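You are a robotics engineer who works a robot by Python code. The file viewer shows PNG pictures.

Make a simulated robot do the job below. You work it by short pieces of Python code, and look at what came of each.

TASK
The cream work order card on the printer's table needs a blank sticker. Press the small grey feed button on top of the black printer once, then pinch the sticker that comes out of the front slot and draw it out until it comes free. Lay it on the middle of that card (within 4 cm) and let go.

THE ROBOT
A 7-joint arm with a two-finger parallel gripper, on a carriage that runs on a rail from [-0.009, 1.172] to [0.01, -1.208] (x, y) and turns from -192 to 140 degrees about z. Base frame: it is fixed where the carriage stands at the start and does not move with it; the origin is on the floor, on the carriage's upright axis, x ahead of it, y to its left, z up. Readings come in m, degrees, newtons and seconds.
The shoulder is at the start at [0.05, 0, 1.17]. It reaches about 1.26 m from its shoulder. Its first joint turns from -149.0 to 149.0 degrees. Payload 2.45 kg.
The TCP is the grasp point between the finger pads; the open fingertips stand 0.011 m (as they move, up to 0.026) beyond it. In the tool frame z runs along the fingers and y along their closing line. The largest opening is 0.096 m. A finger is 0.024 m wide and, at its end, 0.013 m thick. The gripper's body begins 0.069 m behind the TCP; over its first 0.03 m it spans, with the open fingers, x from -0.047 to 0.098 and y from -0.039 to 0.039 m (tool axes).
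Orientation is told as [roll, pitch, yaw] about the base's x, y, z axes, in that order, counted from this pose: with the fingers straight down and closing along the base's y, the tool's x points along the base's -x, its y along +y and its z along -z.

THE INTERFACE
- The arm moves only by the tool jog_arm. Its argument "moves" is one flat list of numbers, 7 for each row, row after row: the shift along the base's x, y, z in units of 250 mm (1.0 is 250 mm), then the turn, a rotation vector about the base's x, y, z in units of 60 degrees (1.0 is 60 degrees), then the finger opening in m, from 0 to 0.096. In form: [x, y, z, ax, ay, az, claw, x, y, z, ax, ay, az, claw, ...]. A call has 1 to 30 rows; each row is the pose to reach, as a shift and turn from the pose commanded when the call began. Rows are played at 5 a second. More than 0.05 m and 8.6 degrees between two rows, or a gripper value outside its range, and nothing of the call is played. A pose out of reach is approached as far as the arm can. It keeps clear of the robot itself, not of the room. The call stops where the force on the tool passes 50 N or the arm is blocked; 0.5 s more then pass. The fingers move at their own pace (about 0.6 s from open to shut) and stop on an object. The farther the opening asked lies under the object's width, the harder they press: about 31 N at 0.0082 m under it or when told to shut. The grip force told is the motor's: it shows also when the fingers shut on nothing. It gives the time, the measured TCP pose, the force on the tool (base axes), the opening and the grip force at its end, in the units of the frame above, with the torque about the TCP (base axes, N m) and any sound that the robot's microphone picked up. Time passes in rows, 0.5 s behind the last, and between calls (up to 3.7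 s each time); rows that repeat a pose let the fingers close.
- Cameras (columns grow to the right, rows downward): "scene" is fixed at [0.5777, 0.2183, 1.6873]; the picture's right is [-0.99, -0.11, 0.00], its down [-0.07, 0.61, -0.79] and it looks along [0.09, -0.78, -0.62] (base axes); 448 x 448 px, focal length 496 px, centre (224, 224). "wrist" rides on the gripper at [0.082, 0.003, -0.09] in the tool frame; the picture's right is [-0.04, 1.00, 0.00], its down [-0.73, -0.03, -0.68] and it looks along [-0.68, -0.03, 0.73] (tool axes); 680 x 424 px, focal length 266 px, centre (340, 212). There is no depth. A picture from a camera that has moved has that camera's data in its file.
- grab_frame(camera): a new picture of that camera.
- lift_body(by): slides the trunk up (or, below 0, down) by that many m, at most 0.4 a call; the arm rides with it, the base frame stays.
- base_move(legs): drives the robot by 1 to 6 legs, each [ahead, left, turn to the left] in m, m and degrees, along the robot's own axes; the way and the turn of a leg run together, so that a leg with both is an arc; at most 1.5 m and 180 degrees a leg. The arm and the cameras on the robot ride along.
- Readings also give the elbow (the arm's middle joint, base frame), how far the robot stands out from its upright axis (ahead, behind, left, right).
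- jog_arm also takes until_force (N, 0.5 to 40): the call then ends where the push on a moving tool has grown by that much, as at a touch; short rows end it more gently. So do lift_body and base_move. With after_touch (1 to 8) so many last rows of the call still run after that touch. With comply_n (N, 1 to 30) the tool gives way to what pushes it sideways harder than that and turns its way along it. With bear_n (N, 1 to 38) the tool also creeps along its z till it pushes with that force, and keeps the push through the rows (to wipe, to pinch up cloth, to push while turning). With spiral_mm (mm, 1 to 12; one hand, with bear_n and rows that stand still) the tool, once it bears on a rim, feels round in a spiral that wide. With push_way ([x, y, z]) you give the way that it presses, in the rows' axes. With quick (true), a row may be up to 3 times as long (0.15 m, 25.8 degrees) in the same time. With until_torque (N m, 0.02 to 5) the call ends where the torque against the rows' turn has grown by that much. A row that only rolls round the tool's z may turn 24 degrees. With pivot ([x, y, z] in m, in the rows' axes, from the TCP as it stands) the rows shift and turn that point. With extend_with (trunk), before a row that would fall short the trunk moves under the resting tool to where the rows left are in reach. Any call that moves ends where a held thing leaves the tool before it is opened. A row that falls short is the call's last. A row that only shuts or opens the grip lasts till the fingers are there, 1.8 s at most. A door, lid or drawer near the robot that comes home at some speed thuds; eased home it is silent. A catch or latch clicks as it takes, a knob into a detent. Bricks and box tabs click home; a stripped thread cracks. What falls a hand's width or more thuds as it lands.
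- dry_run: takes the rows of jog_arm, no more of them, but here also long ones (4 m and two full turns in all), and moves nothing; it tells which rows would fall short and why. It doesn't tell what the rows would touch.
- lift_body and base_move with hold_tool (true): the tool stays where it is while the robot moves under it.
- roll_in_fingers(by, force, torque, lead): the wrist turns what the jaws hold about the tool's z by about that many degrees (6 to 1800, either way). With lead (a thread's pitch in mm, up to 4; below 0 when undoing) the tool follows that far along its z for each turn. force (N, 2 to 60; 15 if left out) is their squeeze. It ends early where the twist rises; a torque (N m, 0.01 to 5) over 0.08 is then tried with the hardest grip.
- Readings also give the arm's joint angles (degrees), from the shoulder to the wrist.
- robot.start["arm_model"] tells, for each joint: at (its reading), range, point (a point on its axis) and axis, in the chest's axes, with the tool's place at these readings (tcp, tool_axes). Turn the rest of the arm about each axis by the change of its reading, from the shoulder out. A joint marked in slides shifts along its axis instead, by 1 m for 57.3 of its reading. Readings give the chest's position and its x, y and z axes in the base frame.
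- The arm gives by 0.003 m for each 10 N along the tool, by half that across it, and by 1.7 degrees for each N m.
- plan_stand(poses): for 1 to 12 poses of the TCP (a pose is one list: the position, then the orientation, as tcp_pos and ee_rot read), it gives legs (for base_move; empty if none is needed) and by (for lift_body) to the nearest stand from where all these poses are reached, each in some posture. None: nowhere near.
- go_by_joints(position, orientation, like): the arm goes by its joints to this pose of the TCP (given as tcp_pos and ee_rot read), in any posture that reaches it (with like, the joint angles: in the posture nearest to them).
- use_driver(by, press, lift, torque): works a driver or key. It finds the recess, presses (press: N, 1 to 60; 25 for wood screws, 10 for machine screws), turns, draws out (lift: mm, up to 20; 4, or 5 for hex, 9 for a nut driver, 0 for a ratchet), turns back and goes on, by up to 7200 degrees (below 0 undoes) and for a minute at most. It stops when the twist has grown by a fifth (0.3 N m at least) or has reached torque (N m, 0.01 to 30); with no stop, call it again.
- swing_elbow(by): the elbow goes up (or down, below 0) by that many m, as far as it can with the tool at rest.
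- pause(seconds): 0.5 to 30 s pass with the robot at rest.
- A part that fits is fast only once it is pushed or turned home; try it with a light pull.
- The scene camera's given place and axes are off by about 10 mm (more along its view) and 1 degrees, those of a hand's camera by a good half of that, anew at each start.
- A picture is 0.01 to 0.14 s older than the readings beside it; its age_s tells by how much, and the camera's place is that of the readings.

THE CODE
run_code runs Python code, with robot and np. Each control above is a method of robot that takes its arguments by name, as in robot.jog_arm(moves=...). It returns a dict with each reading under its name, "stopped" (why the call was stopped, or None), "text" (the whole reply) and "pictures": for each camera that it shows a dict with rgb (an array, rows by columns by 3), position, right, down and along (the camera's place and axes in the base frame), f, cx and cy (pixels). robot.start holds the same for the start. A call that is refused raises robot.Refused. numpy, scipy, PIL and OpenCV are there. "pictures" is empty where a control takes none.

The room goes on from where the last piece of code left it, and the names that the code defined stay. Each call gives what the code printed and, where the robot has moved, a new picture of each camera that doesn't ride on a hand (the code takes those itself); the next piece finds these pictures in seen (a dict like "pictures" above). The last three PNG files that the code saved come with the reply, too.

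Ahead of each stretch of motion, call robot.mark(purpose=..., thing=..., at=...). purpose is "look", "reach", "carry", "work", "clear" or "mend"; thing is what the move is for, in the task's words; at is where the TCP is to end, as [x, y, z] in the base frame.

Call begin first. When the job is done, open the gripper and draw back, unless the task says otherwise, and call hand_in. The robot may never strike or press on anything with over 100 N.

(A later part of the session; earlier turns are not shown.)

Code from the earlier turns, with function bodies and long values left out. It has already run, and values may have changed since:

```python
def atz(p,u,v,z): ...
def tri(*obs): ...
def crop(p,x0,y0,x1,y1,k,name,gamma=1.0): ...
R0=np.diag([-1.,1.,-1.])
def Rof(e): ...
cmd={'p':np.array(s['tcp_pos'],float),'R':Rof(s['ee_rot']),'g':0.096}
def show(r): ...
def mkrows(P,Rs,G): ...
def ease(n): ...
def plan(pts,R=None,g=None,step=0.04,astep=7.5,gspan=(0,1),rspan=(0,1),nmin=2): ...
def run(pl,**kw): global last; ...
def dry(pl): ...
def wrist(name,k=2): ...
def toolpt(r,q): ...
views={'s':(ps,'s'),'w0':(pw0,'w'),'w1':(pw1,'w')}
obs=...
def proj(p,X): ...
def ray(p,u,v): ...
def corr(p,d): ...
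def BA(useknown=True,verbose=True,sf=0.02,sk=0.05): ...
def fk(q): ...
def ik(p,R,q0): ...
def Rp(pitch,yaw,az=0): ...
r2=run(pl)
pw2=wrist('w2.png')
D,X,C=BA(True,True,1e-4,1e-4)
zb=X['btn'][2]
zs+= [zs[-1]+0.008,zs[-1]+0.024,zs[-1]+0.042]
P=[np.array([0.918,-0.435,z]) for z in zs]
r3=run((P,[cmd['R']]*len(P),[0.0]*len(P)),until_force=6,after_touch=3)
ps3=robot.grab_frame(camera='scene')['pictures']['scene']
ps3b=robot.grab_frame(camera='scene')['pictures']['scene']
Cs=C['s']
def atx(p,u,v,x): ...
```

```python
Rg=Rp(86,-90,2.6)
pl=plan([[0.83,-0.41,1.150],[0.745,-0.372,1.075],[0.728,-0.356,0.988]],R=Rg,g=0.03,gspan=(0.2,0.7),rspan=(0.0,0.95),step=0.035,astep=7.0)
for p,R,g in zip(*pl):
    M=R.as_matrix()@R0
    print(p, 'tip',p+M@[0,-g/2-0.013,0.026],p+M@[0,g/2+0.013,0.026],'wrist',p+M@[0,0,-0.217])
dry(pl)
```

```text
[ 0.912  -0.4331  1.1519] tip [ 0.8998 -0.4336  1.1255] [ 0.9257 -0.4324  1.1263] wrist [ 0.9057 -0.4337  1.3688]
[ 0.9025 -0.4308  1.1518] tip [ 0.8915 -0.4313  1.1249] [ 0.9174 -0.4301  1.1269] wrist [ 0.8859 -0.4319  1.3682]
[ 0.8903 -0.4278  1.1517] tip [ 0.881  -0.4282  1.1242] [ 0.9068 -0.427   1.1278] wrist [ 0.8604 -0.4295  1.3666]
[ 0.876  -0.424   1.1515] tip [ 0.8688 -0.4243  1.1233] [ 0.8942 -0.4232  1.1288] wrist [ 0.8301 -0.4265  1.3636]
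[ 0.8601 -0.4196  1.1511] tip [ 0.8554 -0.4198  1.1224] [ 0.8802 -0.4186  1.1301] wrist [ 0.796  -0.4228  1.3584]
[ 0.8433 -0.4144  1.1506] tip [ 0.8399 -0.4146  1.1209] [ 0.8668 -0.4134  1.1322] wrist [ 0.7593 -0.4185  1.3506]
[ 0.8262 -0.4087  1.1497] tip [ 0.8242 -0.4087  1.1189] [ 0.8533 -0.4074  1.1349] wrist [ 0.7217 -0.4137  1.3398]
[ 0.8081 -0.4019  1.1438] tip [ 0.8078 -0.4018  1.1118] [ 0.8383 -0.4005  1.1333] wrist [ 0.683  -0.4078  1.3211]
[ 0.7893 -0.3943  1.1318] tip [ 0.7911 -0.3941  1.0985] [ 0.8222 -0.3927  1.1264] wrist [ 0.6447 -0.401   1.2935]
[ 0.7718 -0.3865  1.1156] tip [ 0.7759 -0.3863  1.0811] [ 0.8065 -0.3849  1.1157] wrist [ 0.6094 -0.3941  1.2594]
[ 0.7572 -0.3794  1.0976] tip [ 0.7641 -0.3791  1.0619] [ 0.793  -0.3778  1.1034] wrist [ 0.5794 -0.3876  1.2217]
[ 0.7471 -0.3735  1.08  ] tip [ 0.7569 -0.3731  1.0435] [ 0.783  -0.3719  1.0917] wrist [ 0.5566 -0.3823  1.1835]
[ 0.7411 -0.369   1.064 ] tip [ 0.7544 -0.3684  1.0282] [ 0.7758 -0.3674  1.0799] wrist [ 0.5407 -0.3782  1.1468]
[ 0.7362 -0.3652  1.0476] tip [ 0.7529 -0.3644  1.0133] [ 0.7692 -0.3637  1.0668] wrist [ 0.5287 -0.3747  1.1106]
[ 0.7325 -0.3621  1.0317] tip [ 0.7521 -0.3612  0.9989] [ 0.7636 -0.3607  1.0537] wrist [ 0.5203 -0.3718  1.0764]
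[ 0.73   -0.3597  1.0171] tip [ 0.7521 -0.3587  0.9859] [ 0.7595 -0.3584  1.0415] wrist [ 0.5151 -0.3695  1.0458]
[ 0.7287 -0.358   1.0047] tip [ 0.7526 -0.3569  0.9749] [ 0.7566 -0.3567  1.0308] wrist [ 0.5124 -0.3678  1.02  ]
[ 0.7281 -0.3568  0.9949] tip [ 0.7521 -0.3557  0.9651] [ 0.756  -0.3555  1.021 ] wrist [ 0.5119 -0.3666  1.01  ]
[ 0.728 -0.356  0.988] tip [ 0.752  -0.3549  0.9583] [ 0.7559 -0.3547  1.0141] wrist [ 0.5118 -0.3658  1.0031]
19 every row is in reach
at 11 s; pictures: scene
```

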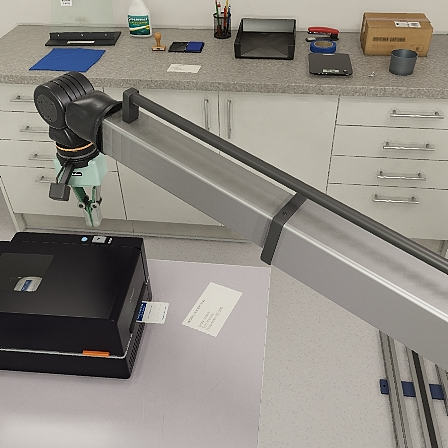

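```python
robot.mark(purpose='reach',thing='sticker in the front slot',at=[0.770,-0.354,0.986])
r4=run(pl)
pw4=wrist('w4.png')
ps4=robot.grab_frame(camera='scene')['pictures']['scene']
crop(ps4,120,250,280,370,8,'b.png',1.0)
```

```text
{'t': 15.6, 'tcp_pos': [0.7283, -0.3576, 0.9874], 'ee_rot': [86.3, 0.2, -87.4], 'contact_force': [0.3, 0.0, 0.3], 'moment': [0.02, -0.02, 0.0], 'grip_width': 0.0289, 'grip_force': 0.0, 'joint angles': [38.5, 74.1, 4.4, 4.4, 102.3, -42.2, -19.5], 'stopped': None}
at 16 s; pictures: scene, w4.png, b.png
```

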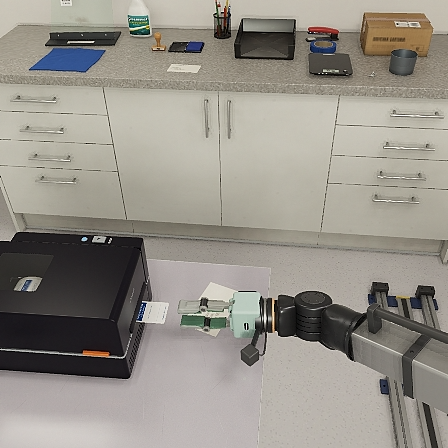

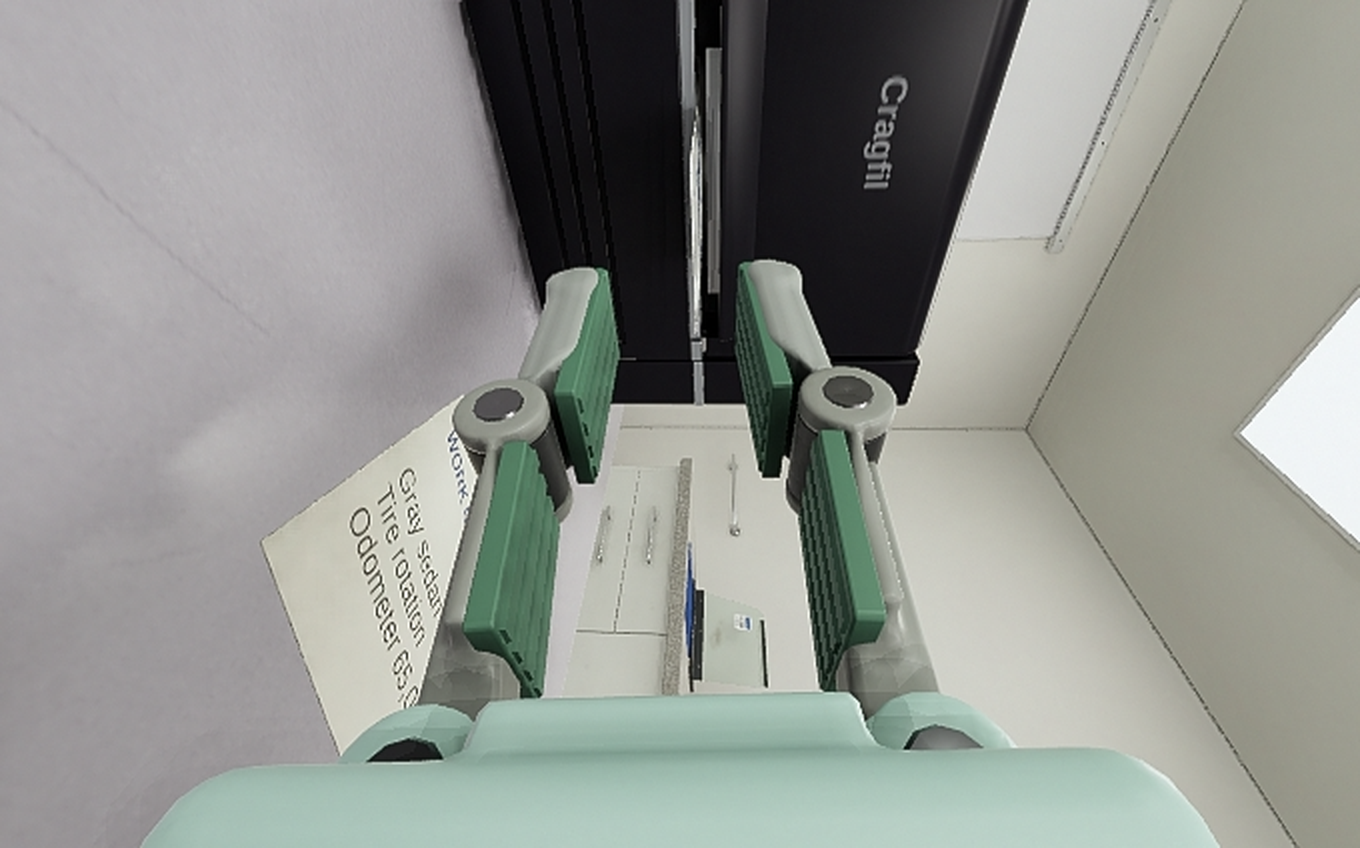

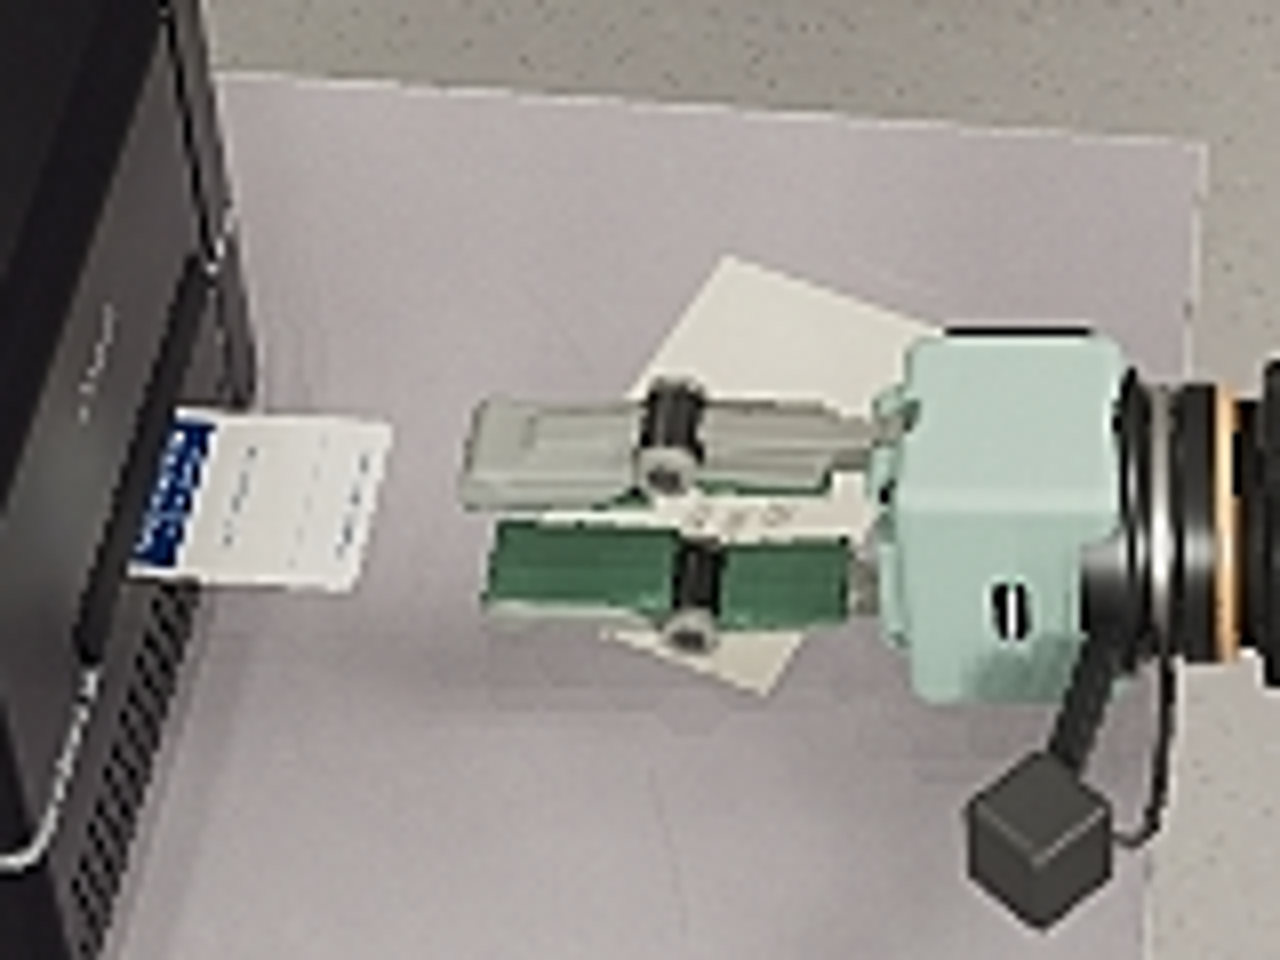

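```python
crop(pw4,320,40,390,190,9,'a.png',1.0)
views['w4']=(pw4,'w')
obs['c1'].append(('w4',130.4,271.3))
D,X,C=BA(True,False,1e-4,1e-4)
Cs=C['s'];C4=C['w4']
print(C4['position'], 'c1',proj(C4,X['c1']))
sc=[(125+338/20,290+218/20),(125+882/20,290+260/20),(125+778/20,290+680/20),(125+220/20,290+640/20)]
for z in (0.982,0.986,0.99):
    Q=[atz(Cs,u,v,z) for u,v in sc]
    print(z,Q,[((proj(C4,q)-[320,40])*9).round() for q in Q])
```

```text
cost 15.143857596951893 scene [-0.0023  0.0067 -0.0155] [-0.859  -1.8228 -0.1293] [-0. -0.] wrist [0.0005 0.0061 0.0128] [-0.4207  0.5011  0.207 ] [ 0. -0.]
[ 0.6395 -0.293   0.9969] c1 [130.1343 271.4046]
0.982 [array([ 0.8337, -0.3823,  0.982 ]), array([ 0.7806, -0.3832,  0.982 ]), array([ 0.7788, -0.3321,  0.982 ]), array([ 0.8309, -0.3306,  0.982 ])] [array([178., 867.]), array([ 134., 1212.]), array([ 84., 441.]), array([147., 197.])]
0.986 [array([ 0.8323, -0.3788,  0.986 ]), array([ 0.7795, -0.3797,  0.986 ]), array([ 0.7777, -0.3289,  0.986 ]), array([ 0.8295, -0.3274,  0.986 ])] [array([223., 835.]), array([ 189., 1178.]), array([152., 382.]), array([201., 149.])]
0.99 [array([ 0.8308, -0.3753,  0.99  ]), array([ 0.7783, -0.3762,  0.99  ]), array([ 0.7766, -0.3257,  0.99  ]), array([ 0.8281, -0.3242,  0.99  ])] [array([269., 802.]), array([ 246., 1142.]), array([224., 321.]), array([257.,  98.])]
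at 16 s; pictures: a.png
```

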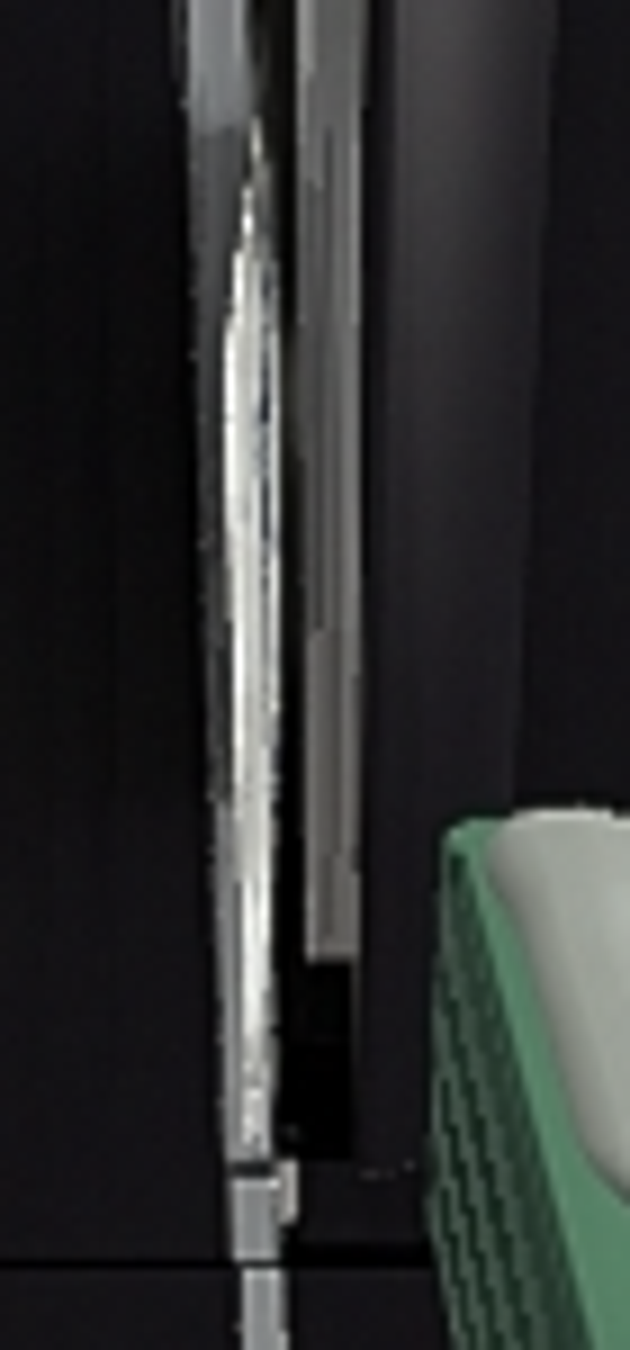

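```python
Rg=Rp(88.5,-90,2.0)
pg=np.array([0.7705,-0.3505,0.9906])
P,Rs,G=plan([pg],R=Rg,g=0.02,step=0.012,gspan=(0.4,1))
P+= [pg]*4; Rs+=[Rg]*4; G+=[0.008,0.0,0.0,0.0]
robot.mark(purpose='reach',thing='sticker in the front slot',at=pg.tolist())
r5=run((P,Rs,G))
pw5=wrist('w5.png')
ps5=robot.grab_frame(camera='scene')['pictures']['scene']
crop(ps5,120,250,280,370,8,'b.png',1.0)
```

```text
{'t': 18.3, 'tcp_pos': [0.7706, -0.3518, 0.9899], 'ee_rot': [89.0, 0.1, -88.2], 'contact_force': [0.5, -1.1, 2.8], 'moment': [-0.02, -0.17, 0.01], 'grip_width': 0.0006, 'grip_force': 25.6, 'joint angles': [35.4, 74.1, 5.2, 5.2, 108.5, -39.5, -24.1], 'stopped': None}
at 18 s; pictures: scene, w5.png, b.png
```

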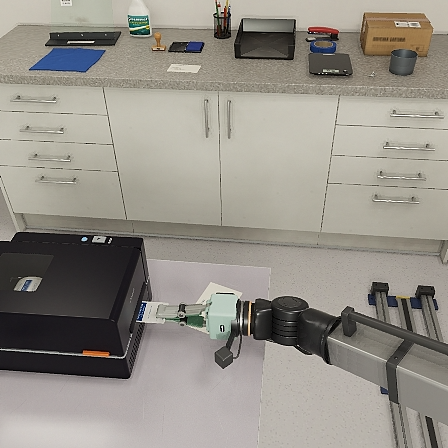

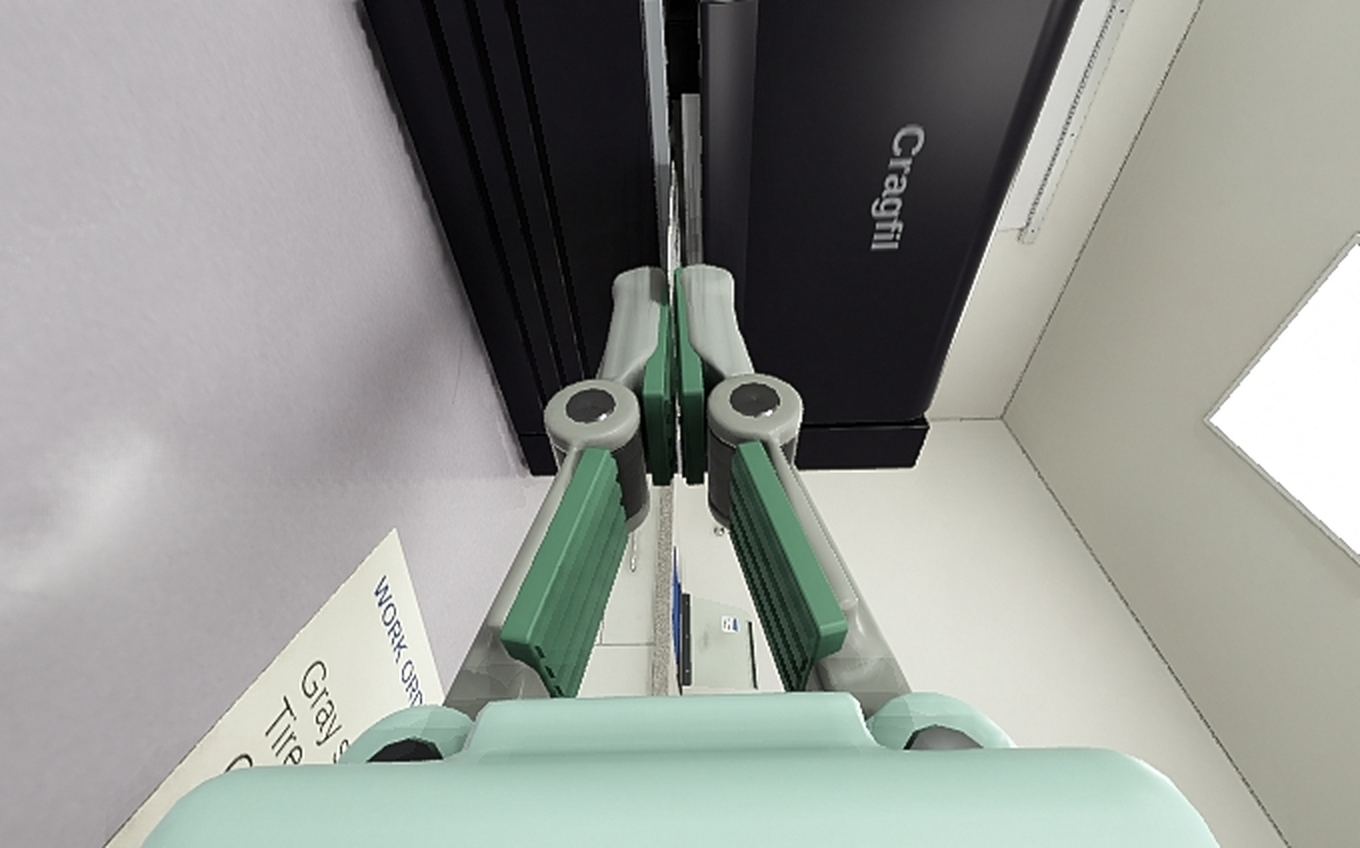

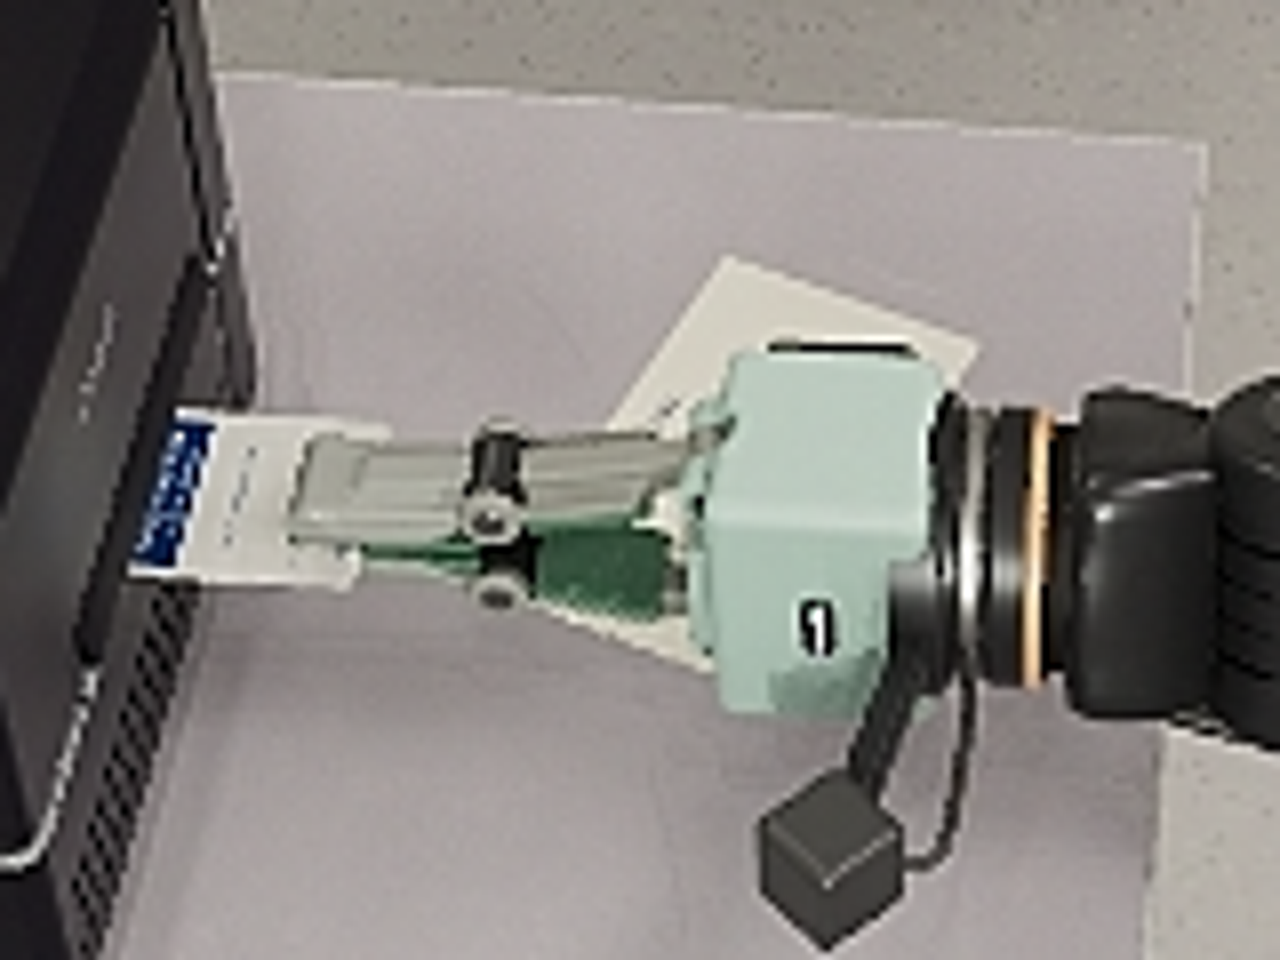

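```python
u=np.array([np.cos(np.radians(2.2)),np.sin(np.radians(2.2)),0])
ds=[0.002,0.005,0.009,0.013,0.018,0.024,0.031,0.039,0.047,0.054,0.059]
P=[cmd['p']-u*d+[0,0,0.0004] for d in ds]
robot.mark(purpose='work',thing='sticker, drawn out of the slot',at=P[-1].tolist())
r6=run((P,[cmd['R']]*len(P),[0.0]*len(P)))
print(r6['text'])
pw6=wrist('w6.png')
ps6=robot.grab_frame(camera='scene')['pictures']['scene']
crop(ps6,120,250,280,370,8,'b.png',1.0)
```

```text
{'t': 21.1, 'tcp_pos': [0.71, -0.3539, 0.9902], 'ee_rot': [88.7, 0.2, -88.2], 'contact_force': [-0.2, 0.4, 0.9], 'moment': [0.01, 0.01, 0.04], 'grip_width': 0.0006, 'grip_force': 26.6, 'joint angles': [39.0, 73.0, 4.0, 4.0, 107.0, -43.1, -23.6], 'stopped': None}
t: 21.1
tcp_pos: [0.71, -0.3539, 0.9902]
ee_rot: [88.7, 0.2, -88.2]
contact_force: [-0.2, 0.4, 0.9]
moment: [0.01, 0.01, 0.04]
grip_width: 0.0006
grip_force: 26.6
joint angles: [39.0, 73.0, 4.0, 4.0, 107.0, -43.1, -23.6]
elbow: [0.4184, -0.3012, 1.022]
joints allow a turn about the tool's z of: [190.0, -150.0]
trunk travel left (down, up): [-0.675, 0.035]
robot x, y, heading: [-0.0008, 0.001, 0.0]
stands out: [0.736, 0.267, 1.383, 1.419]
chest position: [0.0003, -0.0007, 1.1703]
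chest axes: [[1.0, 0.0, 0.0], [0.0, 1.0, 0.0], [0.0, 0.0, 1.0]]
at 21 s; pictures: scene, w6.png, b.png
```

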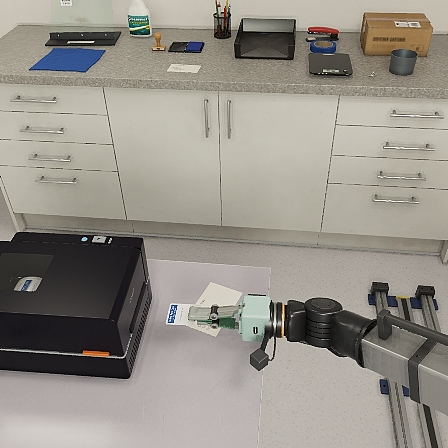

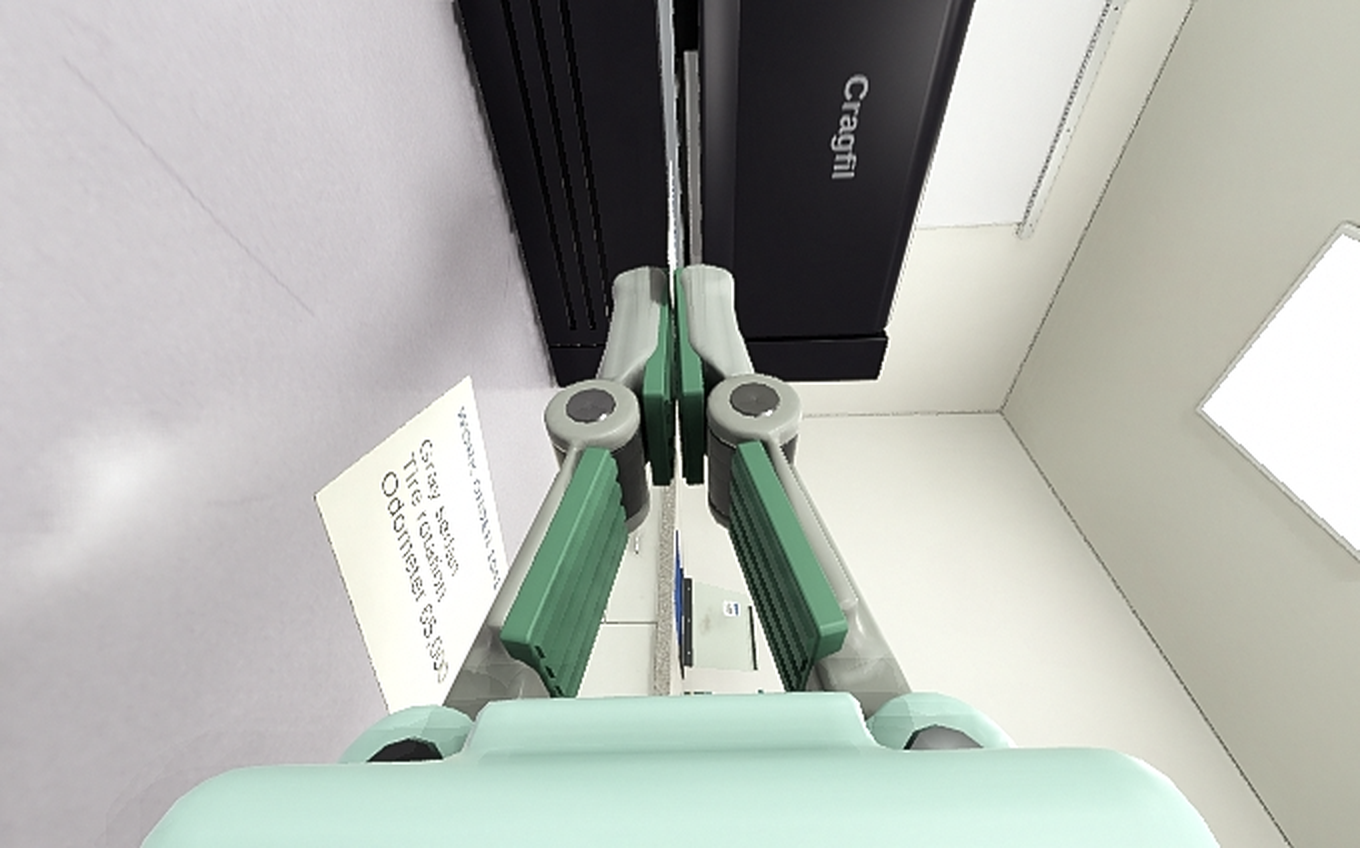

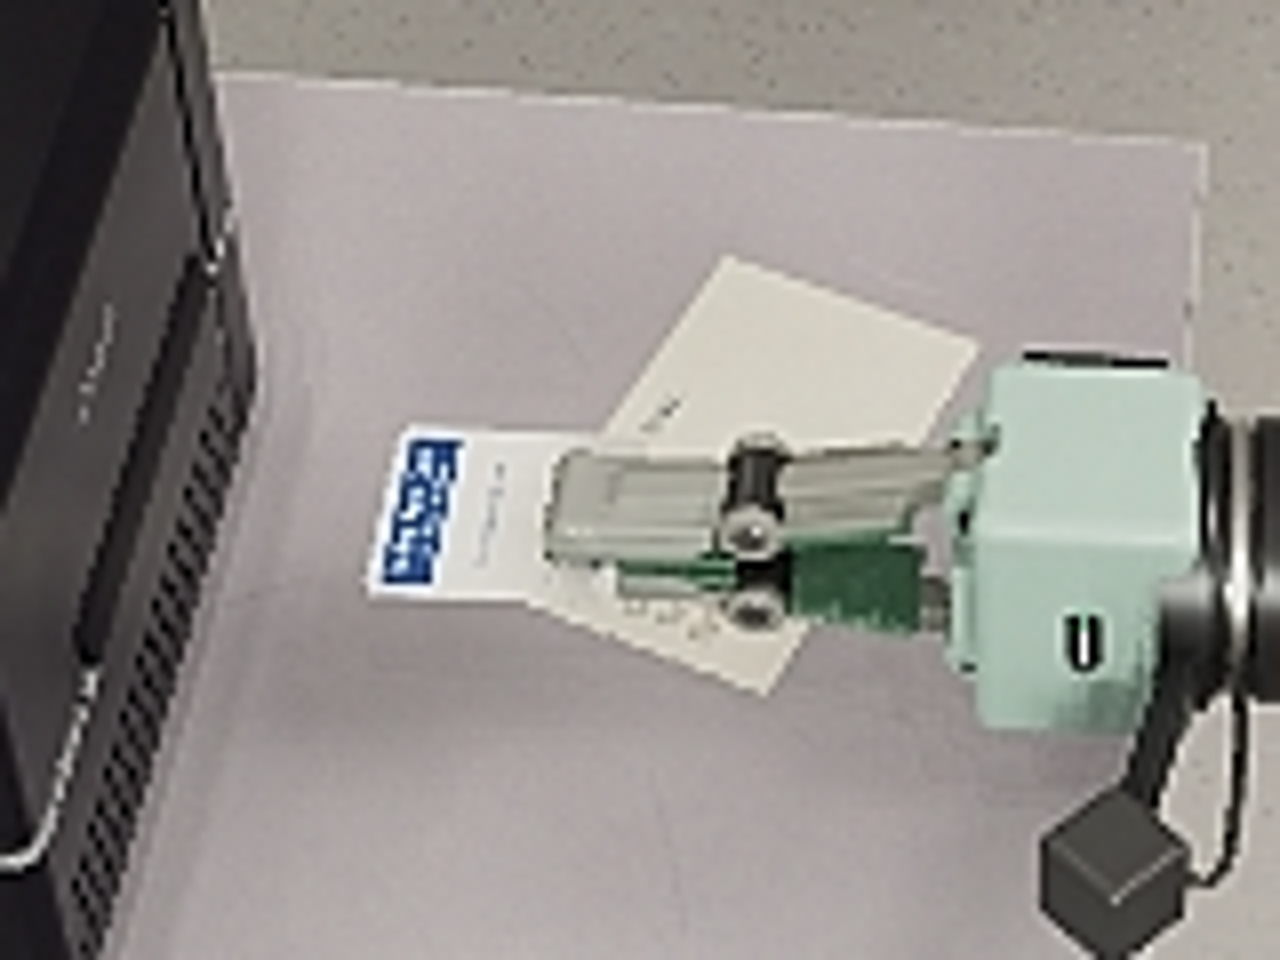

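```python
views['w5']=(pw5,'w');views['w6']=(pw6,'w')
obs['c1'].append(('w6',157.1,248)); obs['c2'].append(('w6',235,188.2)); obs['c2'].append(('w5',198.3,264.2))
D,X,C=BA(True,False,1e-4,1e-4)
Cs=C['s']
cc=np.mean([X[k] for k in ('c0','c1','c2','c3')],0); print('card',cc,[X[k] for k in ('c0','c1','c2','c3')])
ax=(X['c3']-X['c0'])+(X['c2']-X['c1']); caz=np.degrees(np.arctan2(ax[1],ax[0]));print('az',caz)
M=Rof(r6['ee_rot']).as_matrix()@R0
for a,b in [(407,423),(366,598)]:
    q=atz(Cs,120+a/8,250+b/8,0.989);print(q,M.T@(q-r6['tcp_pos']))
Rl=Rp(45,-90,caz); Ml=Rl.as_matrix()@R0
uc=np.array([np.cos(np.radians(caz)),np.sin(np.radians(caz)),0])
far=cc+uc*0.028+[0,0,0.0015]
pL=far-Ml@[0.001,0,0.064]
print(pL)
pl=plan([[0.692,-0.405,0.987],pL+[0,0,0.006],pL],R=Rl,step=0.016,astep=6.5,rspan=(0,0.9))
for p,R,g in zip(*pl):
    M=R.as_matrix()@R0
    print(p,'edge',p+M@[0,0,0.064],'body',(p+M@[0,-0.039,-0.069])[2].round(3))
dry(pl)
```

```text
cost 26.98070551219711 scene [-0.0022  0.0065 -0.016 ] [-0.839  -1.8202 -0.1281] [-0. -0.] wrist [0.0006 0.0064 0.0122] [-0.4145  0.4872  0.1806] [0. 0.]
card [ 0.7056 -0.4351  0.9207] [array([ 0.6495, -0.4831,  0.9205]), array([ 0.6895, -0.3632,  0.9211]), array([ 0.7621, -0.3868,  0.9208]), array([ 0.7211, -0.5072,  0.9203])]
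az -18.350708806875677
[ 0.7754 -0.3783  0.989 ] [-0.0264  0.0004  0.0646]
[ 0.7732 -0.3257  0.989 ] [0.0262 0.0002 0.0641]
[ 0.6889 -0.4306  0.9674]
[ 0.7099 -0.356   0.991 ] edge [ 0.7737 -0.3547  0.9873] body 0.956
[ 0.7072 -0.3613  0.9909] edge [ 0.7709 -0.3613  0.984 ] body 0.96
[ 0.7039 -0.3683  0.9906] edge [ 0.7669 -0.3701  0.9795] body 0.964
[ 0.7004 -0.3766  0.9901] edge [ 0.7621 -0.3806  0.9739] body 0.97
[ 0.6969 -0.3859  0.9894] edge [ 0.7567 -0.3921  0.9674] body 0.976
[ 0.694  -0.3956  0.9883] edge [ 0.7511 -0.404   0.9606] body 0.983
[ 0.692  -0.4051  0.987 ] edge [ 0.7457 -0.4155  0.9538] body 0.989
[ 0.6905 -0.416   0.9842] edge [ 0.7404 -0.4281  0.9461] body 0.994
[ 0.6894 -0.4255  0.9799] edge [ 0.7356 -0.4389  0.9377] body 0.996
[ 0.6889 -0.4301  0.9753] edge [ 0.7319 -0.4444  0.9301] body 0.997
[ 0.6889 -0.4306  0.9711] edge [ 0.7318 -0.4448  0.9259] body 0.992
[ 0.6889 -0.4306  0.9674] edge [ 0.7318 -0.4448  0.9222] body 0.989
12 every row is in reach
at 21 s; pictures: scene
```

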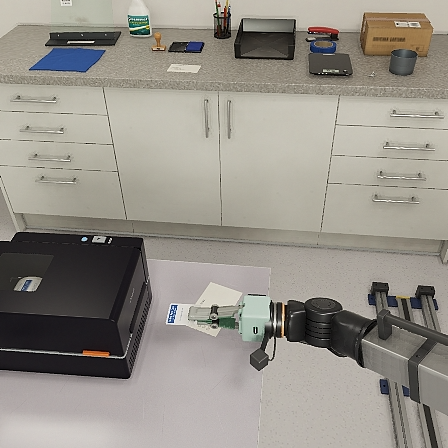

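```python
robot.mark(purpose='carry',thing='sticker onto the middle of the work order card',at=pL.tolist())
r7=run(pl)
pw7=wrist('w7.png')
ps7=robot.grab_frame(camera='scene')['pictures']['scene']
crop(ps7,150,240,290,360,8,'b.png',1.0)
```

```text
{'t': 23.8, 'tcp_pos': [0.6876, -0.4323, 0.9666], 'ee_rot': [45.3, 0.2, -108.4], 'contact_force': [0.5, 0.1, -0.6], 'moment': [0.03, 0.01, -0.02], 'grip_width': 0.0006, 'grip_force': 25.7, 'joint angles': [37.9, 85.4, 4.7, 4.7, 20.2, -43.7, 61.3], 'stopped': None}
at 24 s; pictures: scene, w7.png, b.png
```

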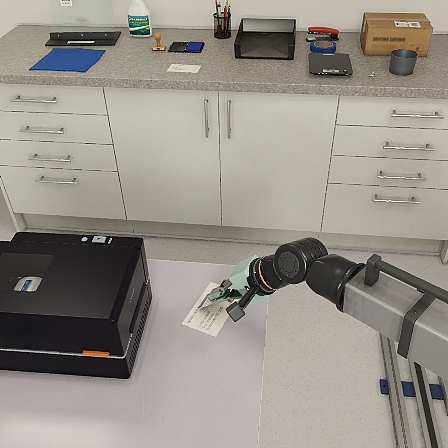

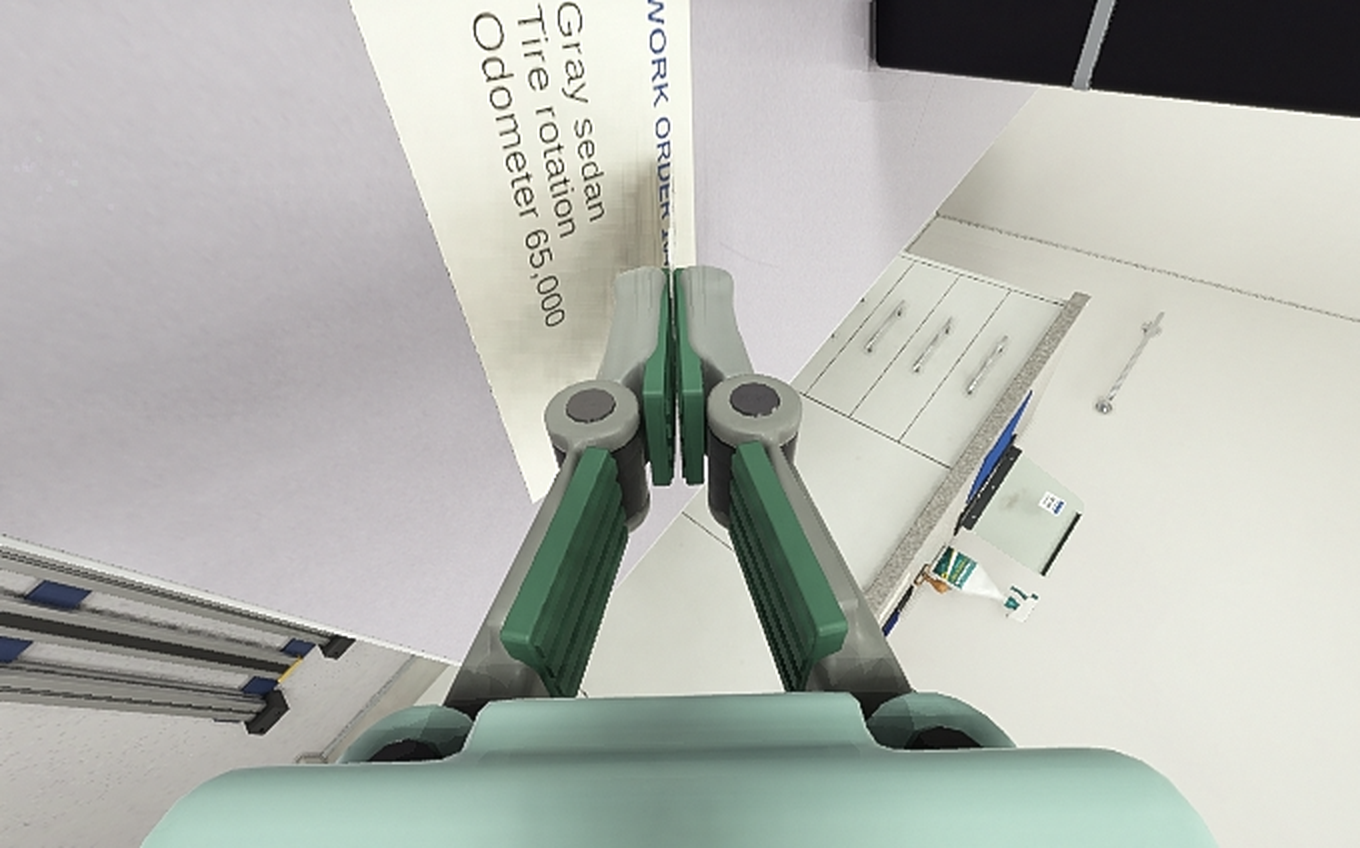

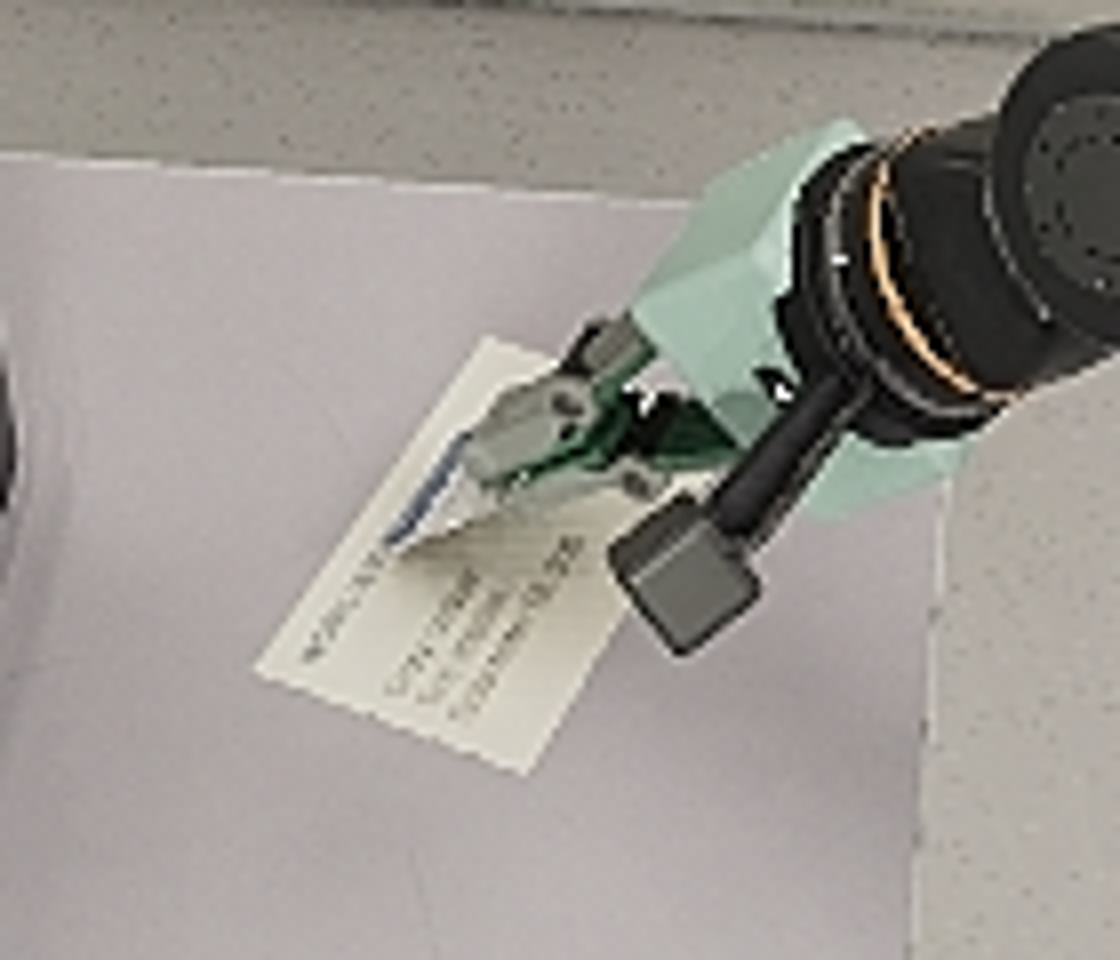

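```python
p0=cmd['p'].copy()
seq=[(0,-0.001,0.007),(0,-0.0015,0.014),(0,-0.0015,0.014),(0.003,-0.002,0.014),(0.008,-0.004,0.014),(0.014,-0.0055,0.014),(0.021,-0.006,0.014),(0.028,-0.006,0.014),(0.035,-0.005,0.014),(0.042,-0.002,0.014)]
P=[p0-uc*d+[0,0,h] for d,h,g in seq]
robot.mark(purpose='clear',thing='sticker on the work order card',at=P[-1].tolist())
r8=run((P,[cmd['R']]*len(P),[g for _,_,g in seq]))
pw8=wrist('w8.png')
ps8=robot.grab_frame(camera='scene')['pictures']['scene']
crop(ps8,150,240,290,360,8,'b.png',1.0)
```

```text
{'t': 26.4, 'tcp_pos': [0.6489, -0.418, 0.9643], 'ee_rot': [45.3, 0.2, -108.4], 'contact_force': [-0.1, -1.0, 0.0], 'moment': [-0.01, -0.02, 0.03], 'grip_width': 0.0139, 'grip_force': 0.1, 'joint angles': [39.3, 84.8, 3.7, 3.7, 21.7, -43.5, 59.1], 'stopped': None}
at 26 s; pictures: scene, w8.png, b.png
```

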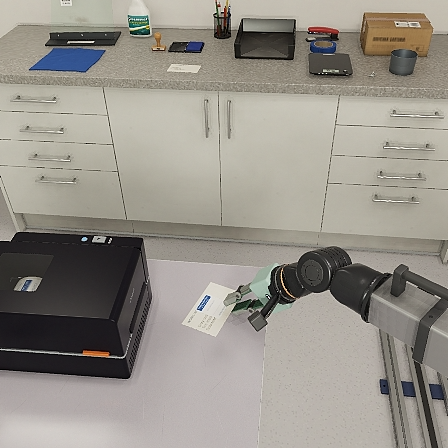

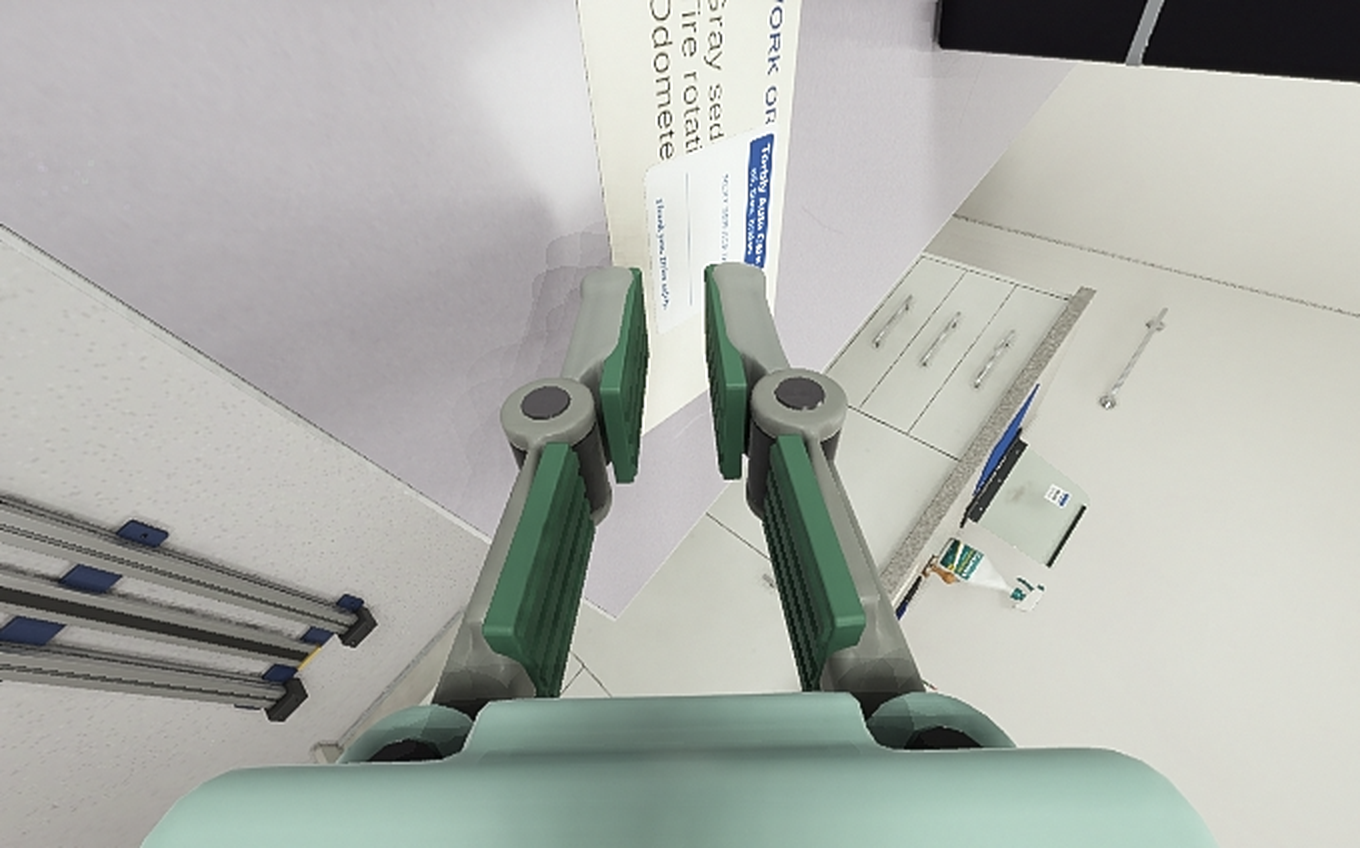

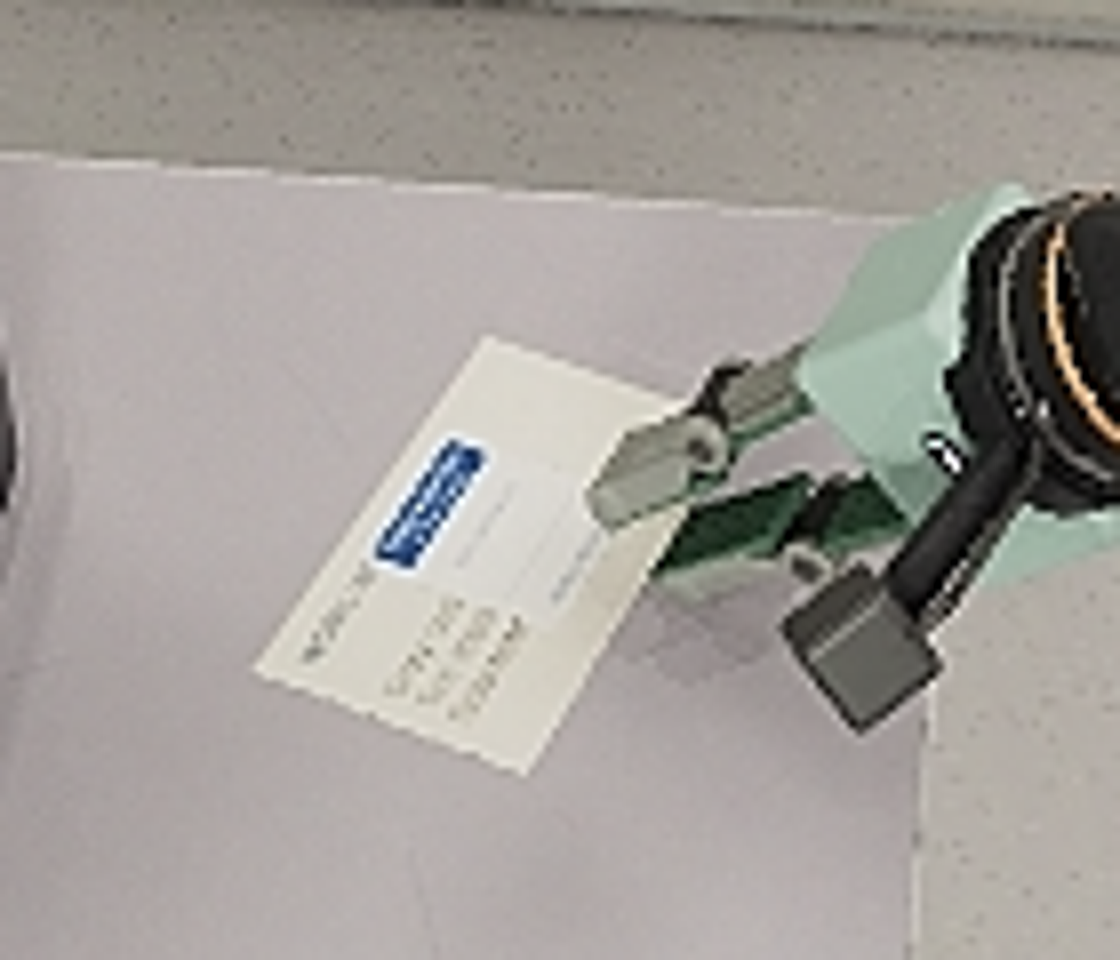

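```python
pe=cmd['p']-uc*0.07+[0,0,0.12]
pl=plan([pe],g=0.096,gspan=(0.25,0.95),step=0.03)
robot.mark(purpose='clear',thing='sticker on the work order card',at=pe.tolist())
r9=run(pl)
pw9=wrist('w9.png')
ps9=robot.grab_frame(camera='scene')['pictures']['scene']
crop(ps9,120,250,260,370,8,'b.png',1.0)
C8=corr(pw8,D['w'])
Q=[atz(C8,a/2,b/2,cc[2]) for a,b in [(646,171),(778,124),(659,336)]]
print(Q,'centre',(Q[1]+Q[2])/2,'off',np.linalg.norm(((Q[1]+Q[2])/2-cc)[:2]))
```

```text
{'t': 28.2, 'tcp_pos': [0.5817, -0.3965, 1.085], 'ee_rot': [45.1, 0.2, -108.6], 'contact_force': [0.0, 0.2, -0.4], 'moment': [0.0, 0.01, 0.02], 'grip_width': 0.0953, 'grip_force': 0.0, 'joint angles': [42.0, 97.4, 1.8, 1.8, 19.9, -56.5, 61.8], 'stopped': None}
[array([ 0.6907, -0.4068,  0.9207]), array([ 0.7429, -0.4247,  0.9207]), array([ 0.675 , -0.4537,  0.9207])] centre [ 0.7089 -0.4392  0.9207] off 0.005306103723475226
at 28 s; pictures: scene, w9.png, b.png
```

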